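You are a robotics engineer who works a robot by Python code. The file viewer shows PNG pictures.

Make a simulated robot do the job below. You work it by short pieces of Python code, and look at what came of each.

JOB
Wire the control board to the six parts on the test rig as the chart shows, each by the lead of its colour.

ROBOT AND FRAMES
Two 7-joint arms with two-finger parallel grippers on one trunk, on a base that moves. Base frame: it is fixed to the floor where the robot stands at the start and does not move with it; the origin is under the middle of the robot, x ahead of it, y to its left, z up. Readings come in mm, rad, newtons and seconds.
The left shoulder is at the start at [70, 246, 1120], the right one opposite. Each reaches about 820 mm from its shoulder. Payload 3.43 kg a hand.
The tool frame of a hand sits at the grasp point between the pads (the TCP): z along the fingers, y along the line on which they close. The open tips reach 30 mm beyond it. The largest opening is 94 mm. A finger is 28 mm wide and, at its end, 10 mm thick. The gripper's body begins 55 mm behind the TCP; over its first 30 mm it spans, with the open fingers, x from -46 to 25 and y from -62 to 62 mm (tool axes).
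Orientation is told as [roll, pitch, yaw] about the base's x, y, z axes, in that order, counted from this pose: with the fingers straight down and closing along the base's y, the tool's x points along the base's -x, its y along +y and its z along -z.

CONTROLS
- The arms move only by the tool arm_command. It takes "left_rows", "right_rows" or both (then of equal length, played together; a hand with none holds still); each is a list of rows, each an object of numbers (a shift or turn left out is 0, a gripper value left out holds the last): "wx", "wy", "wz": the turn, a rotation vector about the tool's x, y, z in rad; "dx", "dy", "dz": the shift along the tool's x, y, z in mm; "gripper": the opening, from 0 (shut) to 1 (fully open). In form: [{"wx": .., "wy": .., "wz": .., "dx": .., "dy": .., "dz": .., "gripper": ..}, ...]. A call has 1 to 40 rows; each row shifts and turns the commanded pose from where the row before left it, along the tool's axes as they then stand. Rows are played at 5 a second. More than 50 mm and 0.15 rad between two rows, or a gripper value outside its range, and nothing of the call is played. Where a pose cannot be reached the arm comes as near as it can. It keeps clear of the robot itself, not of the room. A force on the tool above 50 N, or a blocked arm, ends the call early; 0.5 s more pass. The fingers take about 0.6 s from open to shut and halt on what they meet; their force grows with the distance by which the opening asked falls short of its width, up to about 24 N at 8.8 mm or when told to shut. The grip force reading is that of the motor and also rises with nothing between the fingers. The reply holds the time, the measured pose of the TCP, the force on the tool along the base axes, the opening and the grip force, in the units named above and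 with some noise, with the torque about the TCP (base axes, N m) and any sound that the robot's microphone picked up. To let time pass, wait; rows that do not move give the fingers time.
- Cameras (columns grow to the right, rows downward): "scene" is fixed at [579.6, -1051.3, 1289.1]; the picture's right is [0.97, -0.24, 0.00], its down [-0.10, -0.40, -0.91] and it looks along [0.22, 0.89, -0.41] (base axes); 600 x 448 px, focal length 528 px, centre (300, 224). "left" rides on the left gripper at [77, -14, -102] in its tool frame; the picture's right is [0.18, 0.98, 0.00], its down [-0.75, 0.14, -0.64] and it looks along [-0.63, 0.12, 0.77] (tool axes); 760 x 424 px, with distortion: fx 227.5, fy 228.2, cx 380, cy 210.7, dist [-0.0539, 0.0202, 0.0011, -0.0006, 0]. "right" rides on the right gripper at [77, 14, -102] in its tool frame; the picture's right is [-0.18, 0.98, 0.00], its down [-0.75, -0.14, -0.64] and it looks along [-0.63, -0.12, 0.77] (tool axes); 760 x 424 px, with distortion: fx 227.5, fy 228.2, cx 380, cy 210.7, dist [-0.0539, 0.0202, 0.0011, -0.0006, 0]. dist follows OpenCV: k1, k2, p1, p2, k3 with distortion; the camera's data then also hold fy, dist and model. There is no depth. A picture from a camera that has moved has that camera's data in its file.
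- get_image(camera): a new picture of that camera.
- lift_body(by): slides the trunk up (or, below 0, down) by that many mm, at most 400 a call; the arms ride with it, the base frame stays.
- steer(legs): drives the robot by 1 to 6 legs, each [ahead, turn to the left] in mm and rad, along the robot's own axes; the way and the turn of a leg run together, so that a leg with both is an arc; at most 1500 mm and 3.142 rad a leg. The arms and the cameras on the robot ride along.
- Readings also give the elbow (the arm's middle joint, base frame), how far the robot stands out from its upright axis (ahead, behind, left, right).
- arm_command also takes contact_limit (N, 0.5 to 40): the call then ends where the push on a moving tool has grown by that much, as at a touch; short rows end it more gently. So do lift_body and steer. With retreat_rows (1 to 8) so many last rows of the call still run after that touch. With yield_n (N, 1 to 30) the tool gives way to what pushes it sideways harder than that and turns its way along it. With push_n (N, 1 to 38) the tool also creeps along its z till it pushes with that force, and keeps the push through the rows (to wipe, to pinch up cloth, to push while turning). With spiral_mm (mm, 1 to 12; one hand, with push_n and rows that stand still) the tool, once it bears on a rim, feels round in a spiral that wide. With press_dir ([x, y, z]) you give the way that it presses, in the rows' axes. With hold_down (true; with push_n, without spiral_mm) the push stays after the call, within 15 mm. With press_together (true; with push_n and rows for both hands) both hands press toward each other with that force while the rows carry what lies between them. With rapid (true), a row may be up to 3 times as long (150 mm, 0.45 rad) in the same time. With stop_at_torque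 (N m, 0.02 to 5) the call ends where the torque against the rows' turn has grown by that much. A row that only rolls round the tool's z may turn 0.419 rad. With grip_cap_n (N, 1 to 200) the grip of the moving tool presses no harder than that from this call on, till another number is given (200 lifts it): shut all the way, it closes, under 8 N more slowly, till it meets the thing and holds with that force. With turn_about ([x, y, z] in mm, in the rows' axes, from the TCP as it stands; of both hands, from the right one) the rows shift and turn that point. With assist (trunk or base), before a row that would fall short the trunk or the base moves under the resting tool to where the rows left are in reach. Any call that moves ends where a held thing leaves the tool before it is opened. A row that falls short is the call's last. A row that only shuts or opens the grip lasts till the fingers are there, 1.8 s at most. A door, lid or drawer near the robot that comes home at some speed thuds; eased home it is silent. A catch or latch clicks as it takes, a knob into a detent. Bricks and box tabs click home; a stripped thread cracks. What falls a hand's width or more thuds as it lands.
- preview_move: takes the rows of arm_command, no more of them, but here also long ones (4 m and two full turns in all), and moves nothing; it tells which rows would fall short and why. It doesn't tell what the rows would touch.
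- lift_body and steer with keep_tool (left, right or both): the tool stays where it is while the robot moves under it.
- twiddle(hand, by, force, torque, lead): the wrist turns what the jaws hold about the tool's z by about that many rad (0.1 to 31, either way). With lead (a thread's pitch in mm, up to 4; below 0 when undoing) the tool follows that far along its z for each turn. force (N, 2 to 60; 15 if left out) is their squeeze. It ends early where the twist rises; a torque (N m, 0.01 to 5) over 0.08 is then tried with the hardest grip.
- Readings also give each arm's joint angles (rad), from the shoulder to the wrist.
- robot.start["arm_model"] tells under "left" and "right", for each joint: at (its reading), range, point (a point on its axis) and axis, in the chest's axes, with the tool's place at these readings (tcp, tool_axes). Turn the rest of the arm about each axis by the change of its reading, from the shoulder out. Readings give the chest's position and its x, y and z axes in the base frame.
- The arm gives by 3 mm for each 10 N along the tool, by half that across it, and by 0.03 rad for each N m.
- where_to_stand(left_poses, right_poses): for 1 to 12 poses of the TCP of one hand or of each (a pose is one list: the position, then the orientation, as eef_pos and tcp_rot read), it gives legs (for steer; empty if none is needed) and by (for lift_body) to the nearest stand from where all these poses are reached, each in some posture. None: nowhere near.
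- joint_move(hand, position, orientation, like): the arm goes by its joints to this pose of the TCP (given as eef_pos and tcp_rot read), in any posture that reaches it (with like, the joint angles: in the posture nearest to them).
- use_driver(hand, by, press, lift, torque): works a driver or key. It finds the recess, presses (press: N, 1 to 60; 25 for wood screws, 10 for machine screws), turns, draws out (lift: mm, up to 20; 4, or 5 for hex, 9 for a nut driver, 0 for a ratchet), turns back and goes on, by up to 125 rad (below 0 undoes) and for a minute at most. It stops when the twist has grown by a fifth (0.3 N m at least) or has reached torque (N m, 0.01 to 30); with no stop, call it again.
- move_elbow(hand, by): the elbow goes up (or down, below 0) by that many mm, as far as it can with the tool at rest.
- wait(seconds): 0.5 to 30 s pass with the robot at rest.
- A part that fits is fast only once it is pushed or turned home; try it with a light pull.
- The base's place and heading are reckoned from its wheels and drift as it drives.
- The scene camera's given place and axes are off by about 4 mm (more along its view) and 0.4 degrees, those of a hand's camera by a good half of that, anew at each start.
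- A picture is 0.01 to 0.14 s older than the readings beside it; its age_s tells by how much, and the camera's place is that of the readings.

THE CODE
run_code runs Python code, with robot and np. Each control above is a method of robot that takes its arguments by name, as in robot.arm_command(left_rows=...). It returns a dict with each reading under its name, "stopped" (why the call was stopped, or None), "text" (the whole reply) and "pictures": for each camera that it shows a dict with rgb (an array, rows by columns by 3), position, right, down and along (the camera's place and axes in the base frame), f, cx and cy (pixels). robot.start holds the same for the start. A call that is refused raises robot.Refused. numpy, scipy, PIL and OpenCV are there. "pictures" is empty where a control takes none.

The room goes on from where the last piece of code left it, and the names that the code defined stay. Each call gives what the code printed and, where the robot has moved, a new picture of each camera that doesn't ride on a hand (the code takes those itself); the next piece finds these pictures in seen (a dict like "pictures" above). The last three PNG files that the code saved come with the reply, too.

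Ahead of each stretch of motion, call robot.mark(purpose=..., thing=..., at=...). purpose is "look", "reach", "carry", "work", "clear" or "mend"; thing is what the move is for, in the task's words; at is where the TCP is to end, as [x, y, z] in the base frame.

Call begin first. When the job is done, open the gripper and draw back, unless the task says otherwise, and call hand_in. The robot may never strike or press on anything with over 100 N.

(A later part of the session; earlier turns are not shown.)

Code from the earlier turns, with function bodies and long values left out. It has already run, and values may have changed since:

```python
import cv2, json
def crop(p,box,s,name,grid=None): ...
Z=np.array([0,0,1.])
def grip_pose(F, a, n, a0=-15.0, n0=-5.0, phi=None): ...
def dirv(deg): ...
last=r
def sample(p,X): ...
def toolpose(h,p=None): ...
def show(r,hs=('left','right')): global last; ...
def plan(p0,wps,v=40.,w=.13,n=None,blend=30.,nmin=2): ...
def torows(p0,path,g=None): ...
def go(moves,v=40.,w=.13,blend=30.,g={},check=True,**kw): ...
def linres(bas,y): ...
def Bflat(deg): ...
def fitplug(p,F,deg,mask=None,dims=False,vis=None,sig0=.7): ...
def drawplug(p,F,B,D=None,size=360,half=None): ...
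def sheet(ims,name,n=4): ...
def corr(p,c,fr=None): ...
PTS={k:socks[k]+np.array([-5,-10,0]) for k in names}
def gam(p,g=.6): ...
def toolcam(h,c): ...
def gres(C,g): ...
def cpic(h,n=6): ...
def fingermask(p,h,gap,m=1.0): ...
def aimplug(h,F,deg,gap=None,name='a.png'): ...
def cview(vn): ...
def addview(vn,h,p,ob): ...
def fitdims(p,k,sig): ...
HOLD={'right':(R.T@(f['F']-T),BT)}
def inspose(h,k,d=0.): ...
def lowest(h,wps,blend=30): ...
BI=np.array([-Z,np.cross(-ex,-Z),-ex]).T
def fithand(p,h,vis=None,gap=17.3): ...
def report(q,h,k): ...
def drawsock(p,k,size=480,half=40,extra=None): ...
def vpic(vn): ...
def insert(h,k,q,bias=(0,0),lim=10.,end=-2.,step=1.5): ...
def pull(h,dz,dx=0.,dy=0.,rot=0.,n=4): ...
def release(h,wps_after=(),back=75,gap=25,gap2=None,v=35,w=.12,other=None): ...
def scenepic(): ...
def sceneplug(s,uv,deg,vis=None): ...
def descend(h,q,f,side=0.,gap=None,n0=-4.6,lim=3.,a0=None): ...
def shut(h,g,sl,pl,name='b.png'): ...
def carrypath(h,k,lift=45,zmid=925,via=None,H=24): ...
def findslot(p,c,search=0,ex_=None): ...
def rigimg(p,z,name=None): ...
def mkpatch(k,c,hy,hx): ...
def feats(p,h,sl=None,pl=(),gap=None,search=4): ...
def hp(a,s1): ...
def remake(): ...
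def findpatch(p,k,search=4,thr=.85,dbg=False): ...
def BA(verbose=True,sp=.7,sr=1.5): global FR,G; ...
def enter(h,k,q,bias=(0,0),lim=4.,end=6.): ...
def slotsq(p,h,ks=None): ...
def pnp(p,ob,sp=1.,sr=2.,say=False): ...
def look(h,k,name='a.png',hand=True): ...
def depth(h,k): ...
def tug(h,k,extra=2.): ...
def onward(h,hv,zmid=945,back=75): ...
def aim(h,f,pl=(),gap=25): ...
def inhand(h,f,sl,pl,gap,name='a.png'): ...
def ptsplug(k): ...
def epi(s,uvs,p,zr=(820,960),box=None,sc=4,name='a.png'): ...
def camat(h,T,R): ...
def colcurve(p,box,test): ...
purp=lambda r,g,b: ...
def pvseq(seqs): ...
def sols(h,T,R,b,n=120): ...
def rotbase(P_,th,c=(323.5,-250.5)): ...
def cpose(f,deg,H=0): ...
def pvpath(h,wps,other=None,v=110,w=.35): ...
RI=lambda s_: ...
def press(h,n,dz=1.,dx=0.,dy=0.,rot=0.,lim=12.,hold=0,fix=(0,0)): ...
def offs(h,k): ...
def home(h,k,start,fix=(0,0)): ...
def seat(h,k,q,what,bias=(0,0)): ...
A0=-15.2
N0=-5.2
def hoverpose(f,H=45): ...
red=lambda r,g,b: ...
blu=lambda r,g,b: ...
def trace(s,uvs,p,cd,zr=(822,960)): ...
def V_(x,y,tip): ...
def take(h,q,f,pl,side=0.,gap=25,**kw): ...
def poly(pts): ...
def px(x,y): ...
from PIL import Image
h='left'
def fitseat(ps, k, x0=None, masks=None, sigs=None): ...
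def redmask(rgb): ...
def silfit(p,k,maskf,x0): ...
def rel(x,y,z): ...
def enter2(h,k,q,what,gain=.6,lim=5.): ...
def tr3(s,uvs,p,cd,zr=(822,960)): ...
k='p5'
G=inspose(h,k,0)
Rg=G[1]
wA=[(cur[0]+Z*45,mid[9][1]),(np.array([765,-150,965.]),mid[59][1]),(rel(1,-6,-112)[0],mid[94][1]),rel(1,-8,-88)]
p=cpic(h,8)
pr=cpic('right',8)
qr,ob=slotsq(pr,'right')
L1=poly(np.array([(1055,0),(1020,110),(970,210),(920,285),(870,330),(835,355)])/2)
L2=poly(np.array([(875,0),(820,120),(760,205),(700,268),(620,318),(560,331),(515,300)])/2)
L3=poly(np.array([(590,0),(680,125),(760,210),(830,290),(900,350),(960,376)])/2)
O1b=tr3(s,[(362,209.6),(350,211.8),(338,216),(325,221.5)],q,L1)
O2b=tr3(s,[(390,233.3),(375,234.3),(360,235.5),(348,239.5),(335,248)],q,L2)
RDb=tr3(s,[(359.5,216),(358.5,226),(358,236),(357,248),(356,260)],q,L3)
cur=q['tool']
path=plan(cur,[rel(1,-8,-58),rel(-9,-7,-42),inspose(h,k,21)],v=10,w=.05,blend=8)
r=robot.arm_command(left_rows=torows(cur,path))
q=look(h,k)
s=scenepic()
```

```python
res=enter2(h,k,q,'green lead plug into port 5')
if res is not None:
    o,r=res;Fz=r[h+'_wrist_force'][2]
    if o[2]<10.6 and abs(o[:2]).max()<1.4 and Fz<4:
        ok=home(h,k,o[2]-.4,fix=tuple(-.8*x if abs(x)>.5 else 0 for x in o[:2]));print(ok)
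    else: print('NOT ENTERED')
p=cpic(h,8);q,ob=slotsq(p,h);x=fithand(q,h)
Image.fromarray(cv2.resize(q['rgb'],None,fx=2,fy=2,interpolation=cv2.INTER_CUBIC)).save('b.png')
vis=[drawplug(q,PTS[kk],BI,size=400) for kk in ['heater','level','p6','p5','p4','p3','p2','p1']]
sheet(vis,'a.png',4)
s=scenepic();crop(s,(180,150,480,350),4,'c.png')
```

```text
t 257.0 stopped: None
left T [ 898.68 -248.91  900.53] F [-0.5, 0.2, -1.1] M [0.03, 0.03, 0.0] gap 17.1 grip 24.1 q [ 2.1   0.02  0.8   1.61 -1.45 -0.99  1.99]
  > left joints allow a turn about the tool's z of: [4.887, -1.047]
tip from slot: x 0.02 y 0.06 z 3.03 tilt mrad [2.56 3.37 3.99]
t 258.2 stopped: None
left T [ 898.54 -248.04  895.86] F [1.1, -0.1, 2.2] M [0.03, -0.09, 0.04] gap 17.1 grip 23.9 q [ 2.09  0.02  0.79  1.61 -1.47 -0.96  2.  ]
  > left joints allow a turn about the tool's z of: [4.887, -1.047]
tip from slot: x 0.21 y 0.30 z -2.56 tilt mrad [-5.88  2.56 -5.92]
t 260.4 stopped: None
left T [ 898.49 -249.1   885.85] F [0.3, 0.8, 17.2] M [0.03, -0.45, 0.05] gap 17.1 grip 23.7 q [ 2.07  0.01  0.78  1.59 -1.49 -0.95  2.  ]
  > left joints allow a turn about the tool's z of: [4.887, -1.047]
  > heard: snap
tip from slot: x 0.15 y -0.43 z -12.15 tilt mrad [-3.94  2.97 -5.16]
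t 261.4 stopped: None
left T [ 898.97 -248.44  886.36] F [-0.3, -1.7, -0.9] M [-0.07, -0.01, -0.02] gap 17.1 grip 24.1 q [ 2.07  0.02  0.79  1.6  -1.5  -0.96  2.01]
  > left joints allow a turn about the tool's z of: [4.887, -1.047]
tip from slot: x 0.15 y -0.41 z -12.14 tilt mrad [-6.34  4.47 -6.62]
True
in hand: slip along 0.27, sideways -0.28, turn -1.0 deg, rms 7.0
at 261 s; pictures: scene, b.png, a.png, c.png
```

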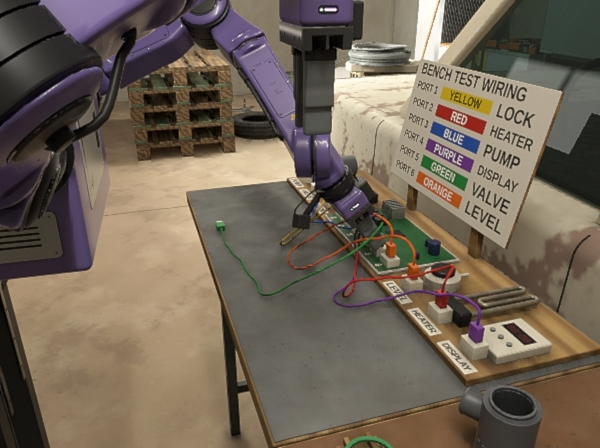

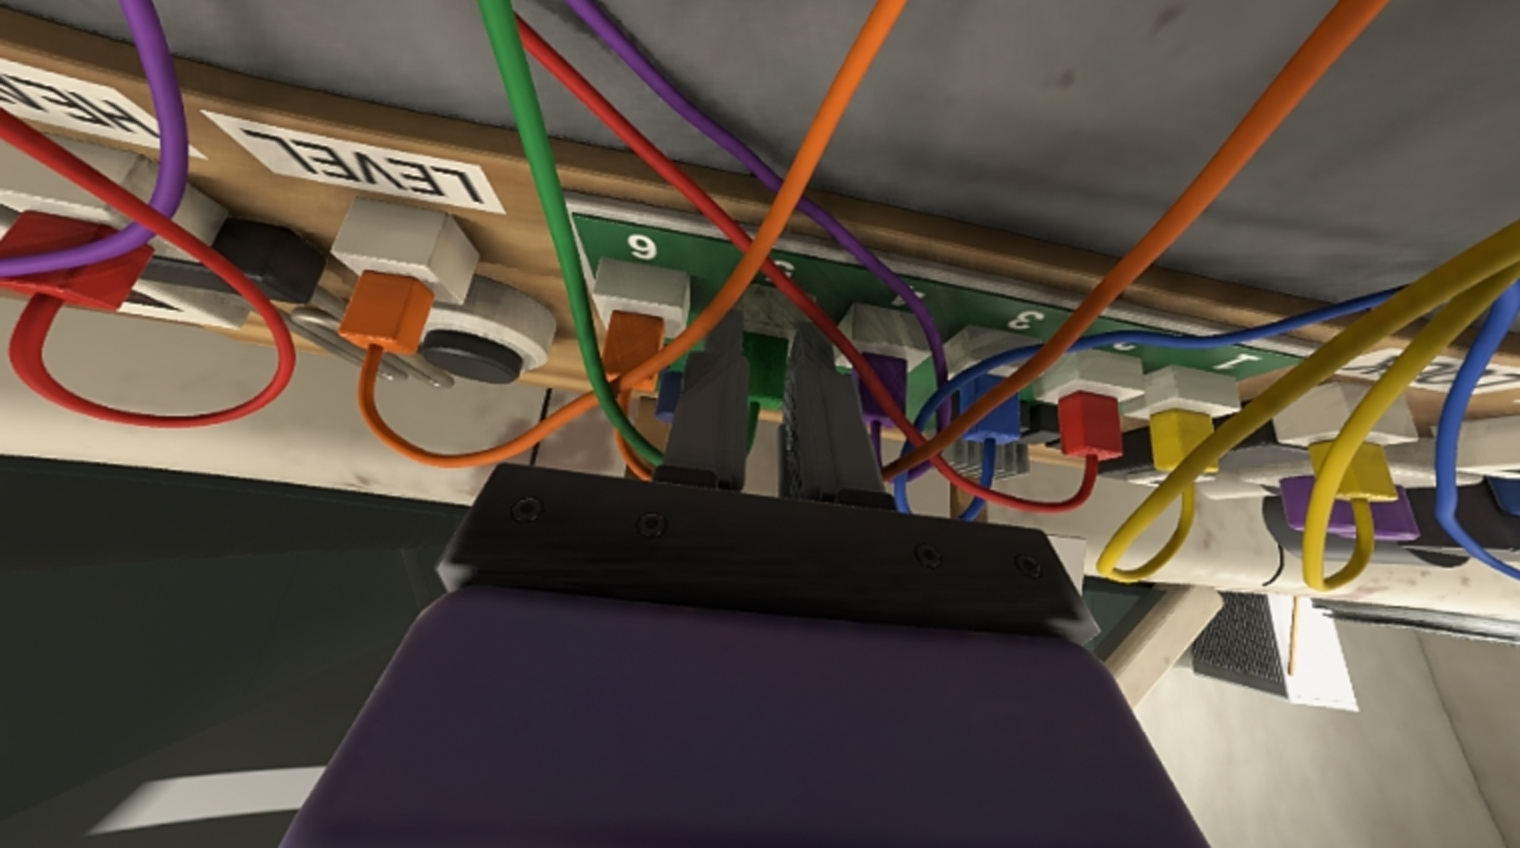

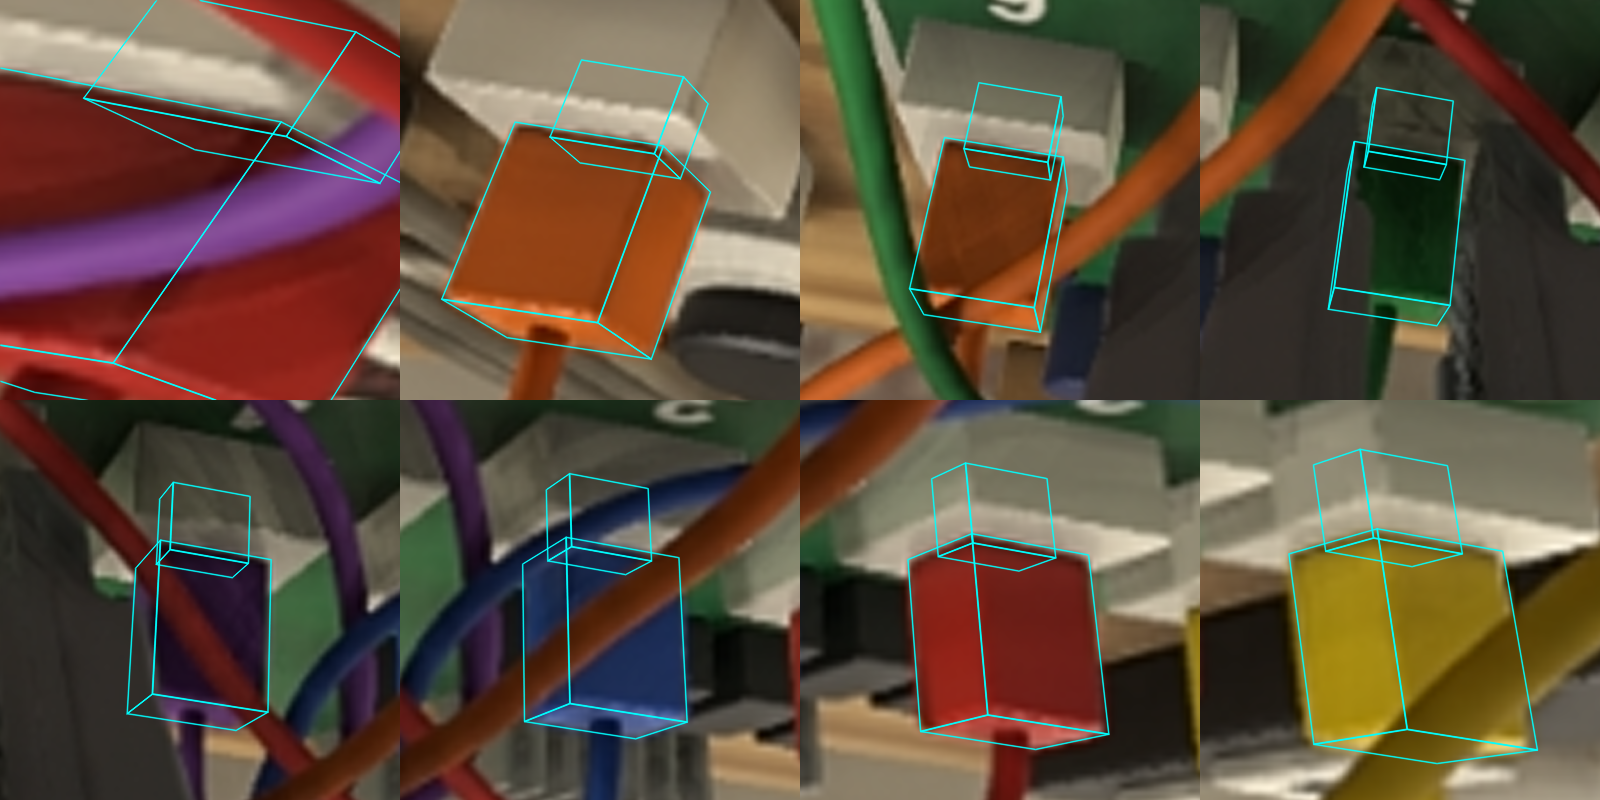

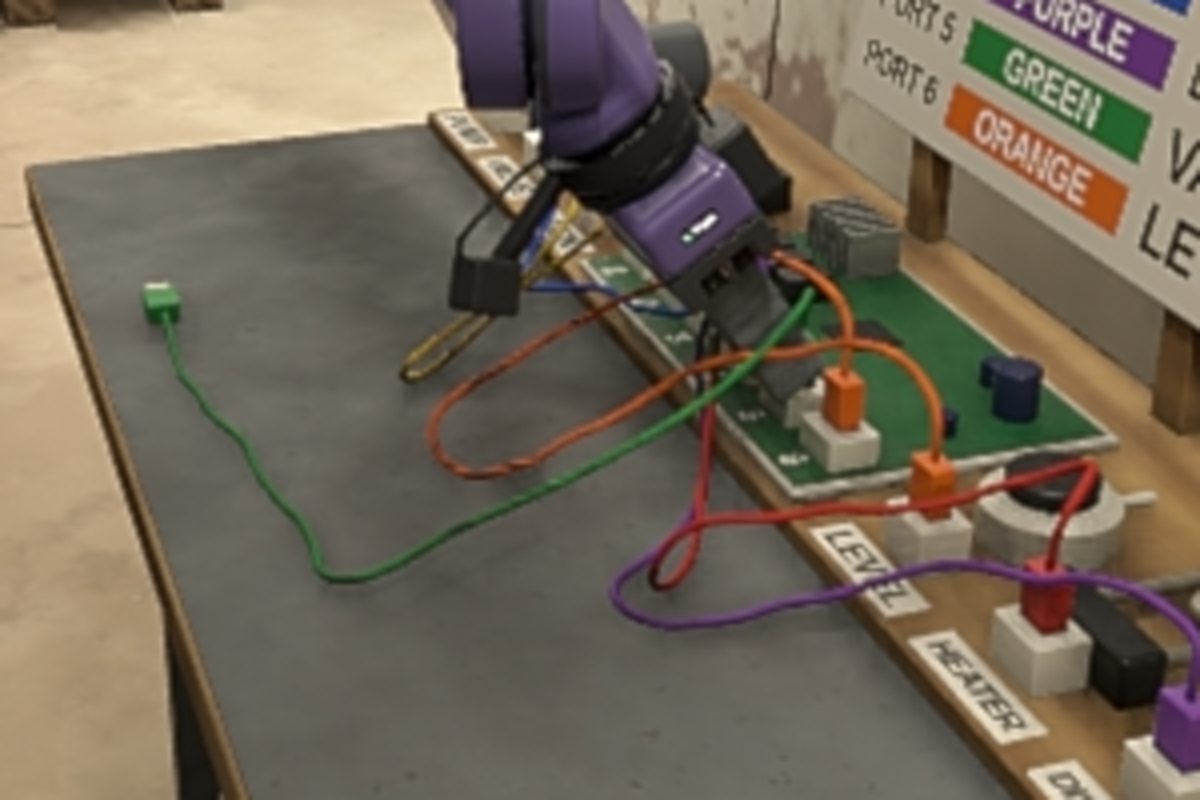

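```python
fg1=sceneplug(s,(220.5,226),90)
hv=hoverpose(fg1);wa=onward(h,hv,zmid=960,back=100);print([w_[0] for w_ in wa])
robot.mark(purpose='reach',thing='other green lead plug',at=[float(x) for x in grip_pose(fg1['F'],dirv(fg1['deg']),Z,A0,N0)[0]])
r=release(h,wa,v=36,w=.14,back=100)
if r is not None:
    s=scenepic();crop(s,(180,150,480,350),4,'c.png')
    q,f=aim(h,fg1,pl=[])
    Image.fromarray(f['vis']).save('a.png')
    Image.fromarray(cv2.resize(q['rgb'],None,fx=2,fy=2,interpolation=cv2.INTER_CUBIC)).save('b.png')
```

```text
[649.02 -18.1  824.83] 90.4 rms 5.4
[array([ 707.1 , -110.32,  960.  ]), array([649.26, -49.85, 893.31])]
21 rows
t 266.4 stopped: None
left T [647.28 -53.11 891.53] F [-0.4, 0.0, 0.6] M [-0.02, -0.05, 0.01] gap 25.3 grip 0.0 q [ 2.12  0.13  0.76  2.16 -0.6  -2.04  0.78]
  > left joints allow a turn about the tool's z of: [4.363, -1.745]
pnp shift [-0.51  0.75 -0.27] sd [0.54 0.56 0.51] rms 0.11 n 8 | plug [649.12 -17.32 824.83] 90.9 rms 6.3 moved [0.1  0.79 0.  ]
at 266 s; pictures: scene, c.png, a.png, b.png
```

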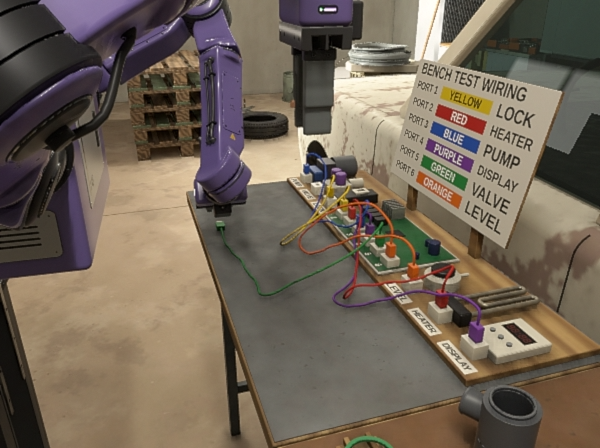

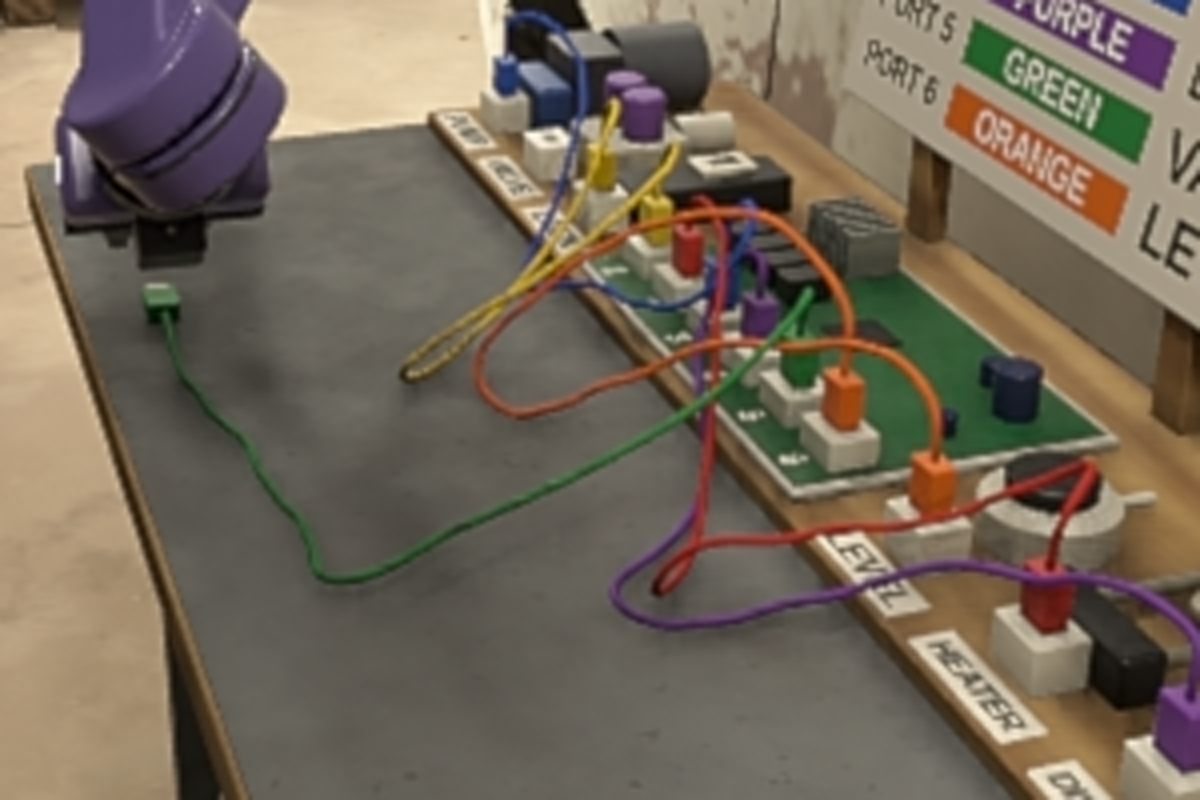

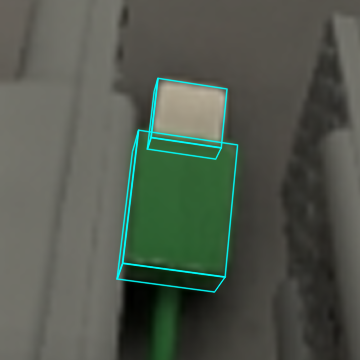

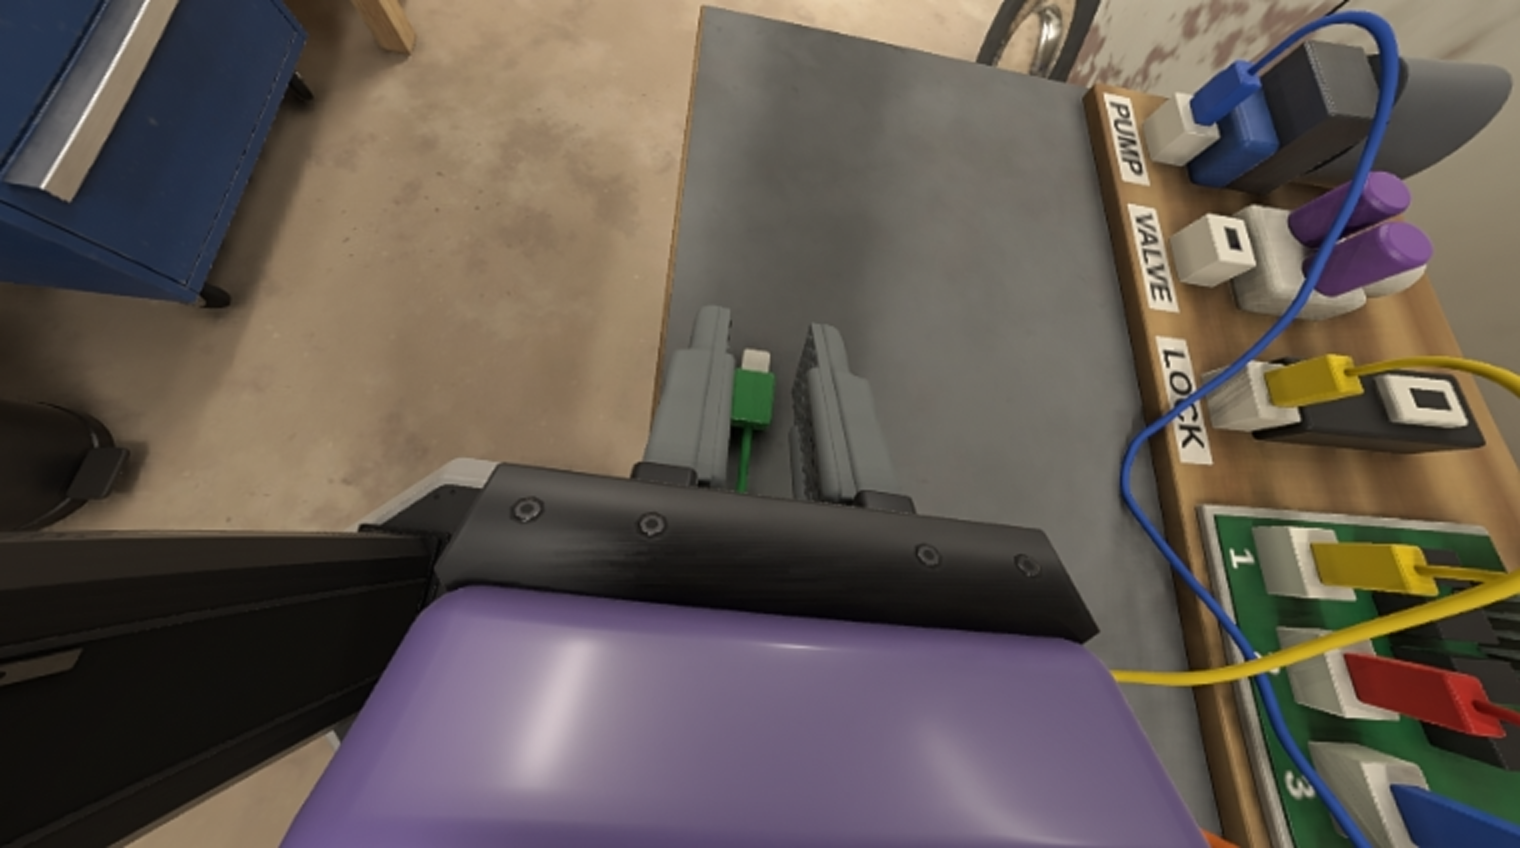

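```python
vis=[drawplug(s,PTS[kk],BI,size=400,half=20) for kk in ['p2','p5','p6','level']]
sheet(vis,'c.png',4)
g2=take(h,q,f,[])
print('bad' in g2, HOLD[h][0])
k='valve'
wps=carrypath(h,k,via=[((760,15,965),.5)])
for w_ in wps: print(w_[0])
pv=go({h:wps},v=30,w=.12,blend=30,check='only')
```

```text
14 rows
t 269.6 stopped: None
left T [650.08 -47.93 849.42] F [0.1, -0.4, -0.9] M [-0.03, -0.02, 0.02] gap 25.3 grip 0.0 q [ 1.99  0.11  0.71  2.09 -0.7  -2.    0.8 ]
  > left joints allow a turn about the tool's z of: [4.363, -1.92]
pnp shift [-0.38  0.31 -0.32] sd [0.46 0.49 0.45] rms 0.14 n 8
plug [648.99 -17.54 824.83] 90.0 rms 7.3 F tool [-2.58 -0.28 38.57] corner [-13.57  -0.5   -4.42] twist [  4.13  -0.65 -14.69]
CHECK before shutting
True [-0.75  0.   39.4 ]
[650.08 -47.93 894.42]
[760.  15. 965.]
[866.49  88.94 928.87]
[874.71  94.64 908.87]
preview: every row is in reach
at 270 s; pictures: scene, c.png, a.png
```

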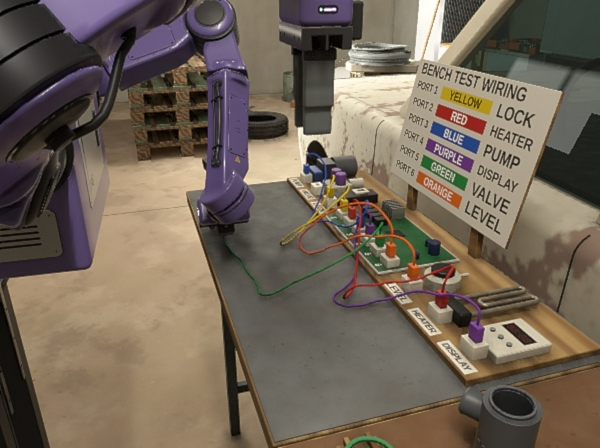

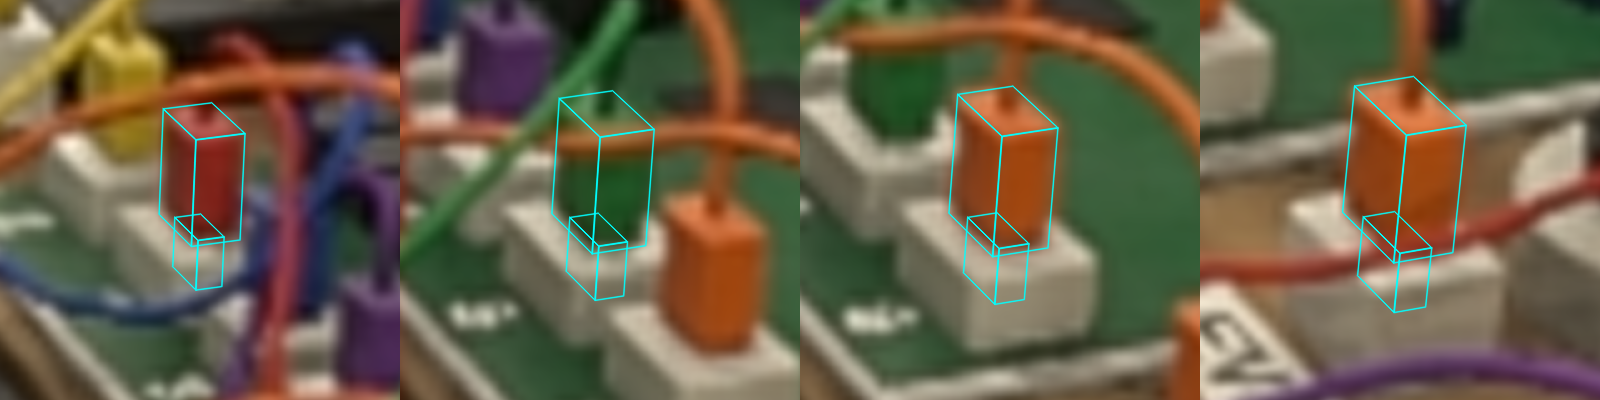

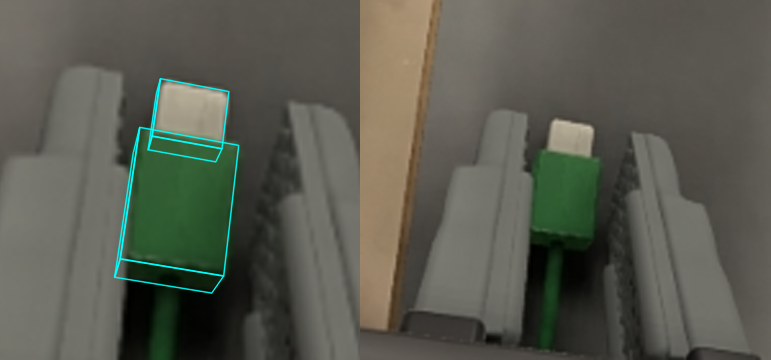

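```python
g2=shut(h,g2,None,[]);print(HOLD[h][0])
wps=carrypath(h,k,via=[((760,15,965),.5)])
pv=go({h:wps},v=30,w=.12,blend=30,check='only')
if 'every row' in pv['text'] and 16<last[h+'_finger_gap']<18:
    robot.mark(purpose='carry',thing='green lead plug to VALVE',at=[float(x) for x in inspose(h,k)[0]])
    r=go({h:wps},v=30,w=.12,blend=30,check=False)
    q=look(h,k)
    Image.fromarray(cv2.resize(q['rgb'],None,fx=2,fy=2,interpolation=cv2.INTER_CUBIC)).save('b.png')
    s=scenepic();crop(s,(180,130,480,330),4,'c.png')
```

```text
t 270.3 stopped: None
left T [650.34 -48.71 848.54] F [0.9, 0.8, 0.6] M [0.0, -0.02, -0.03] gap 17.0 grip 23.9 q [ 1.99  0.11  0.71  2.09 -0.7  -2.    0.8 ]
  > left joints allow a turn about the tool's z of: [4.363, -1.92]
pnp shift [-0.2   0.8   0.63] sd [0.46 0.52 0.45] rms 0.20 n 8
plug [649.6  -17.7  824.83] 91.2 rms 8.7 F tool [-2.57  0.11 38.75] corner [-13.72   0.03  -4.35] twist [ 2.35  0.38 -4.76]
[-2.57  0.   38.75]
preview: every row is in reach
21 rows
t 275.0 stopped: None
left T [873.92  93.94 909.08] F [-0.5, -0.1, 0.7] M [0.0, 0.02, -0.03] gap 17.0 grip 24.0 q [ 2.21  1.22  0.7   2.   -1.77 -0.98  1.28]
  > left joints allow a turn about the tool's z of: [4.363, -1.745]
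left off target [ 0.33 -0.63  1.79] [ 4.2  -0.43 -6.87] mrad
pnp shift [ 0.01  0.68 -0.49] sd [0.27 0.3  0.21] rms 0.13 n 7 ['valve', 'pumpL', 'pumpR', 'valveL', 'valveR', 'lockL', 'np1']
tip from slot: x 0.33 y 0.21 z 13.28 tilt mrad [ 4.04 -0.19 -5.57]
in hand: slip along 0.31, sideways 0.07, turn -0.1 deg, rms 16.0
at 275 s; pictures: scene, a.png, b.png, c.png
```

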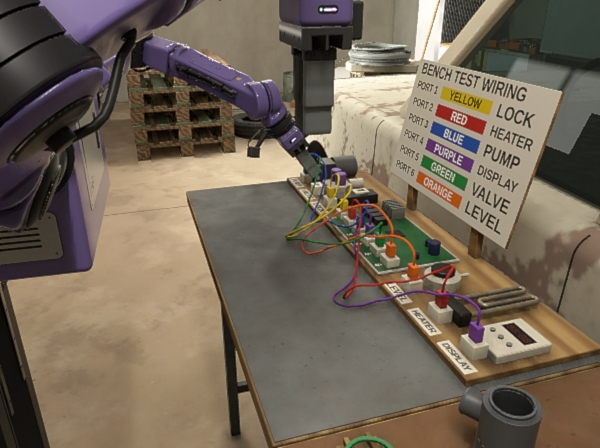

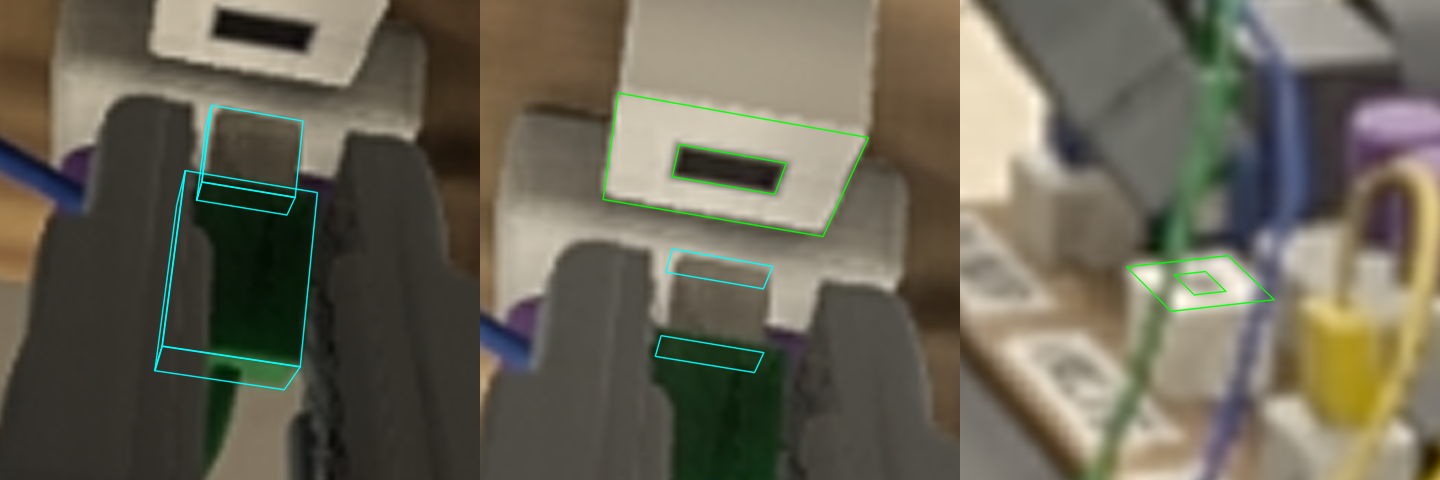

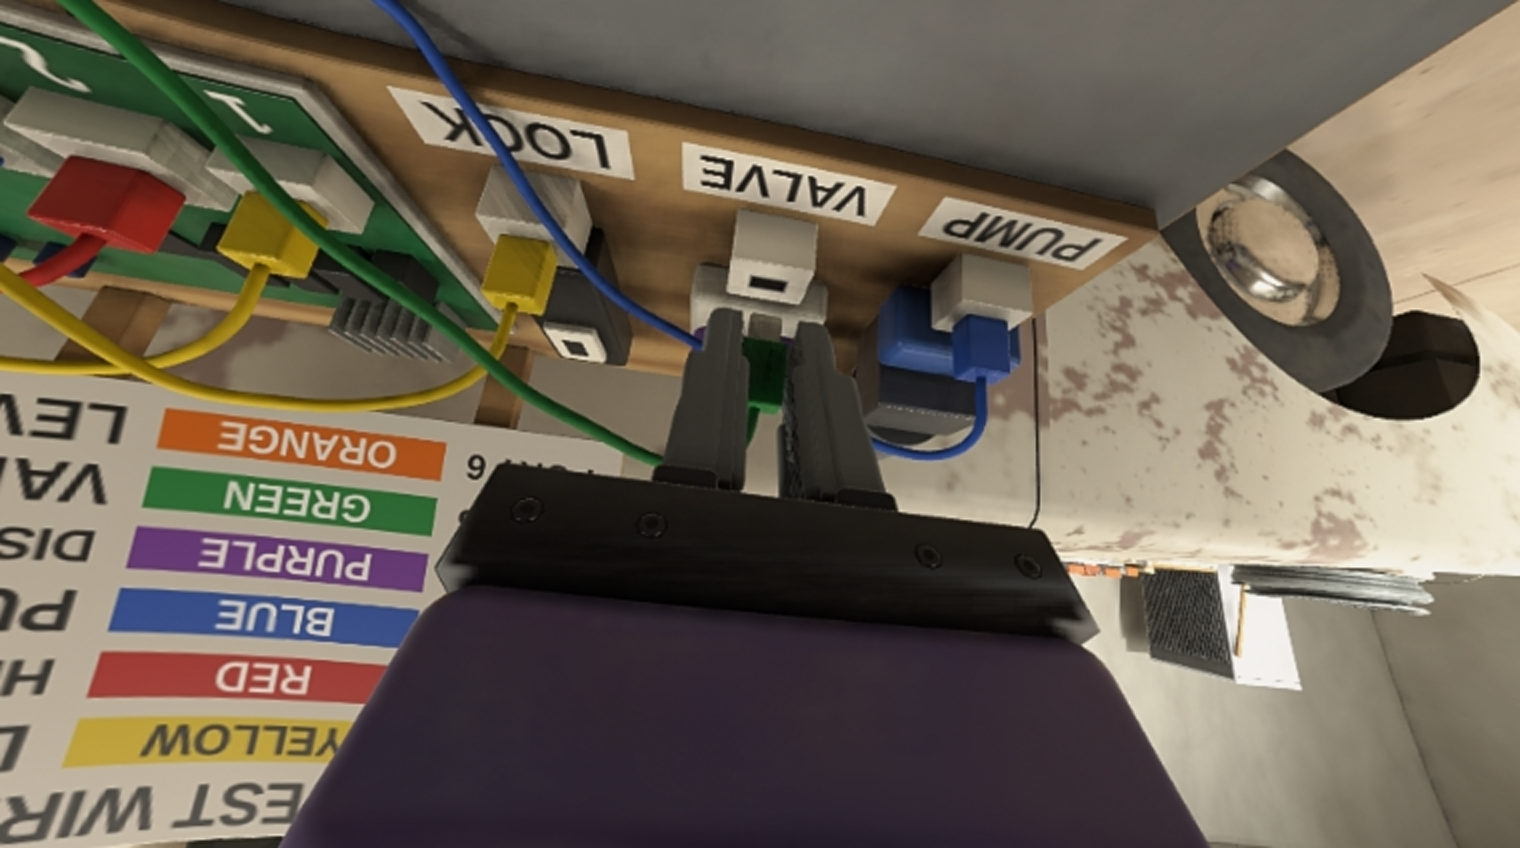

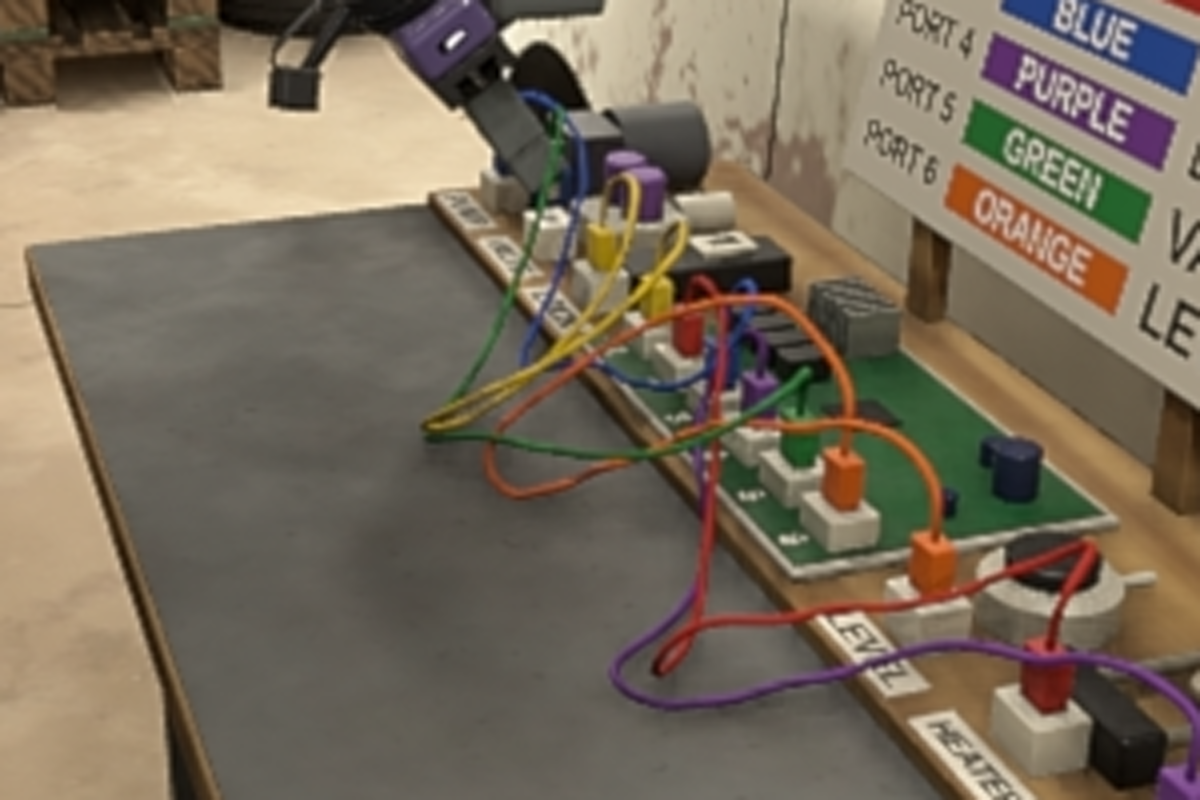

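```python
res=enter2(h,k,q,'green lead plug into VALVE')
if res is not None:
    o,r=res;Fz=r[h+'_wrist_force'][2]
    if o[2]<10.6 and abs(o[:2]).max()<1.4 and Fz<4:
        ok=home(h,k,o[2]-.4,fix=tuple(-.8*x if abs(x)>.5 else 0 for x in o[:2]));print(ok)
    else: print('NOT ENTERED')
p=cpic(h,8);q,ob=slotsq(p,h);x=fithand(q,h)
Image.fromarray(cv2.resize(q['rgb'],None,fx=2,fy=2,interpolation=cv2.INTER_CUBIC)).save('b.png')
vis=[drawplug(q,PTS[kk],BI,size=400) for kk in ['p1','lock','valve','pump']]
s=scenepic()
vis+=[drawplug(s,PTS[kk],BI,size=400,half=18) for kk in ['p2','p3','p4','p5','p6','level','heater','display']]
sheet(vis,'a.png',4)
crop(s,(180,130,480,330),4,'c.png')
```

```text
t 276.3 stopped: None
left T [874.4   96.06 897.32] F [0.9, 0.1, -1.3] M [0.01, 0.01, -0.02] gap 17.0 grip 24.3 q [ 2.18  1.2   0.69  1.99 -1.79 -0.95  1.3 ]
  > left joints allow a turn about the tool's z of: [5.585, -1.745]
tip from slot: x 1.01 y 1.24 z 1.69 tilt mrad [-4.6   2.64  3.4 ]
t 277.6 stopped: None
left T [874.29  93.66 894.05] F [0.4, -0.1, 1.9] M [0.01, -0.05, 0.0] gap 17.0 grip 24.0 q [ 2.17  1.2   0.68  1.99 -1.82 -0.94  1.31]
  > left joints allow a turn about the tool's z of: [5.585, -1.745]
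tip from slot: x 0.34 y 0.30 z -2.65 tilt mrad [ 5.52 -0.85 -5.95]
t 279.8 stopped: None
left T [873.99  93.96 884.48] F [-0.7, 4.2, 19.1] M [0.05, -0.42, 0.08] gap 17.0 grip 23.9 q [ 2.15  1.18  0.68  1.97 -1.85 -0.92  1.33]
  > left joints allow a turn about the tool's z of: [5.585, -1.745]
  > heard: snap
tip from slot: x 0.33 y -0.51 z -12.04 tilt mrad [ 4.16  0.25 -0.43]
t 280.9 stopped: None
left T [874.43  93.53 884.19] F [0.1, 0.2, -3.0] M [-0.01, 0.05, -0.01] gap 17.0 grip 24.3 q [ 2.16  1.19  0.67  1.98 -1.84 -0.92  1.32]
  > left joints allow a turn about the tool's z of: [5.585, -1.571]
tip from slot: x 0.31 y -0.48 z -12.04 tilt mrad [-2.26  6.14 -2.4 ]
True
in hand: slip along 0.55, sideways -0.20, turn -0.6 deg, rms 9.9
at 281 s; pictures: scene, b.png, a.png, c.png
```

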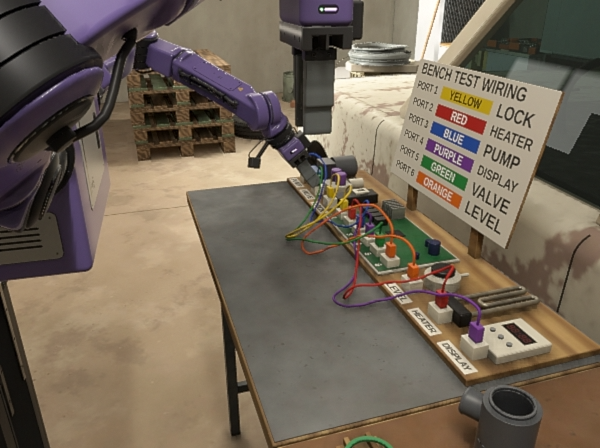

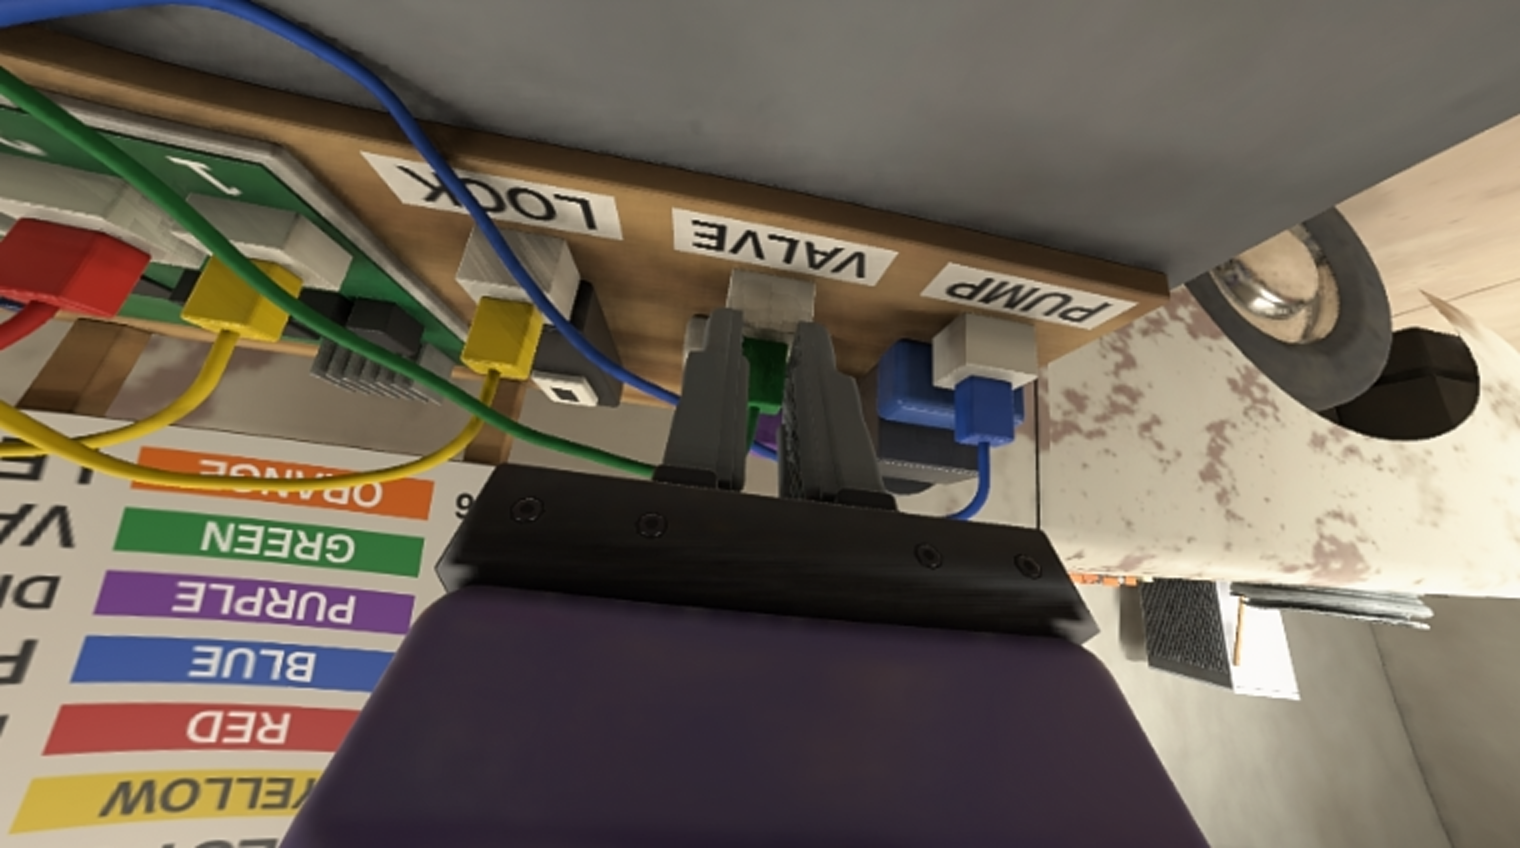

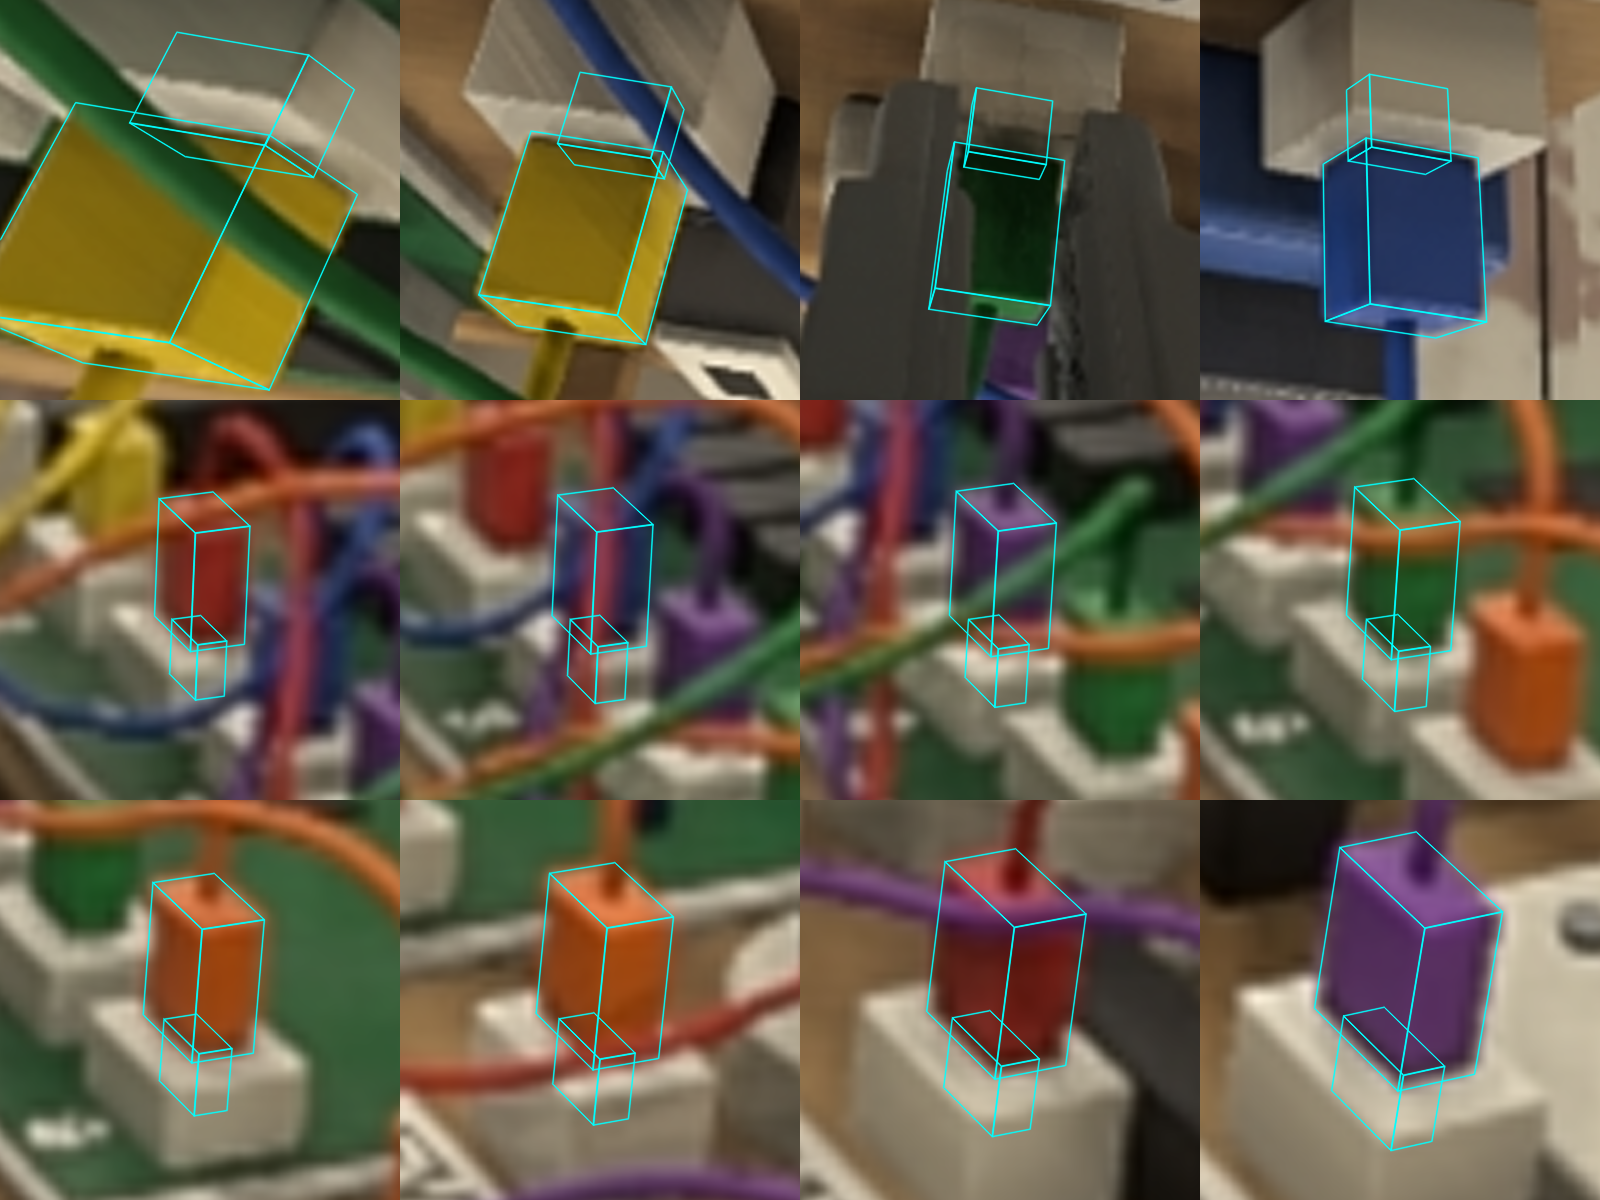

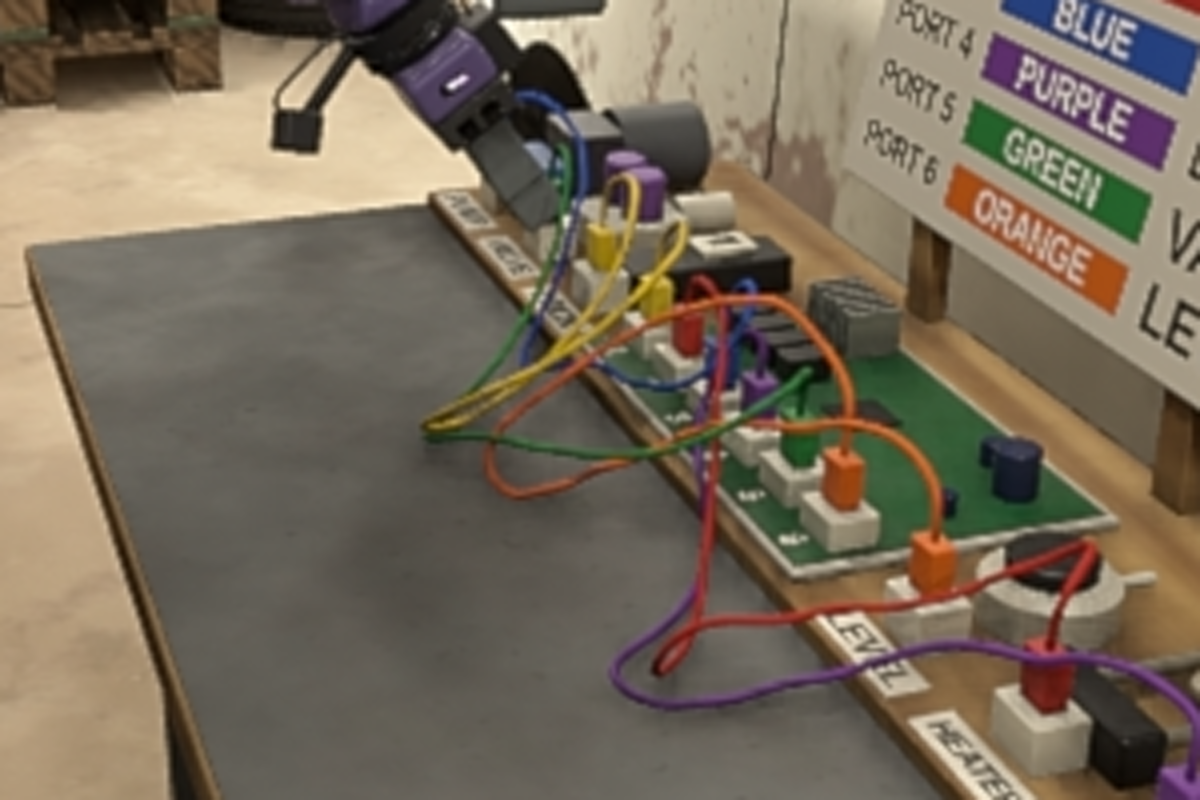

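```python
T,R=toolpose(h)
endp=np.array([805.,60.,1030.])
robot.mark(purpose='clear',thing='green lead plug in VALVE',at=[float(x) for x in endp])
r=release(h,[(endp,R)],back=75,gap2=80,v=35)
if r is not None:
    p=cpic(h,8);q=pnp(p,feats(p,h,None,(),80,search=5));print(q['info'])
    Image.fromarray(cv2.resize(q['rgb'],None,fx=2,fy=2,interpolation=cv2.INTER_CUBIC)).save('b.png')
    vis=[drawplug(q,PTS[kk],BI,size=400) for kk in ['pump','valve','lock','p1','p2','p3','p4','p5']]
    sheet(vis,'a.png',4)
    s=scenepic();crop(s,(250,130,550,370),4,'c.png')
```

```text
8 rows
t 283.3 stopped: None
left T [ 804.77   60.16 1029.66] F [0.1, 0.3, 0.1] M [0.02, -0.05, -0.04] gap 80.7 grip 0.1 q [ 2.57  1.39  0.76  2.28 -1.41 -1.46  1.38]
  > left joints allow a turn about the tool's z of: [4.363, -1.571]
pnp shift [-0.5   0.83  0.05] sd [0.56 0.48 0.41] rms 0.11 n 8
at 283 s; pictures: scene, b.png, a.png, c.png
```

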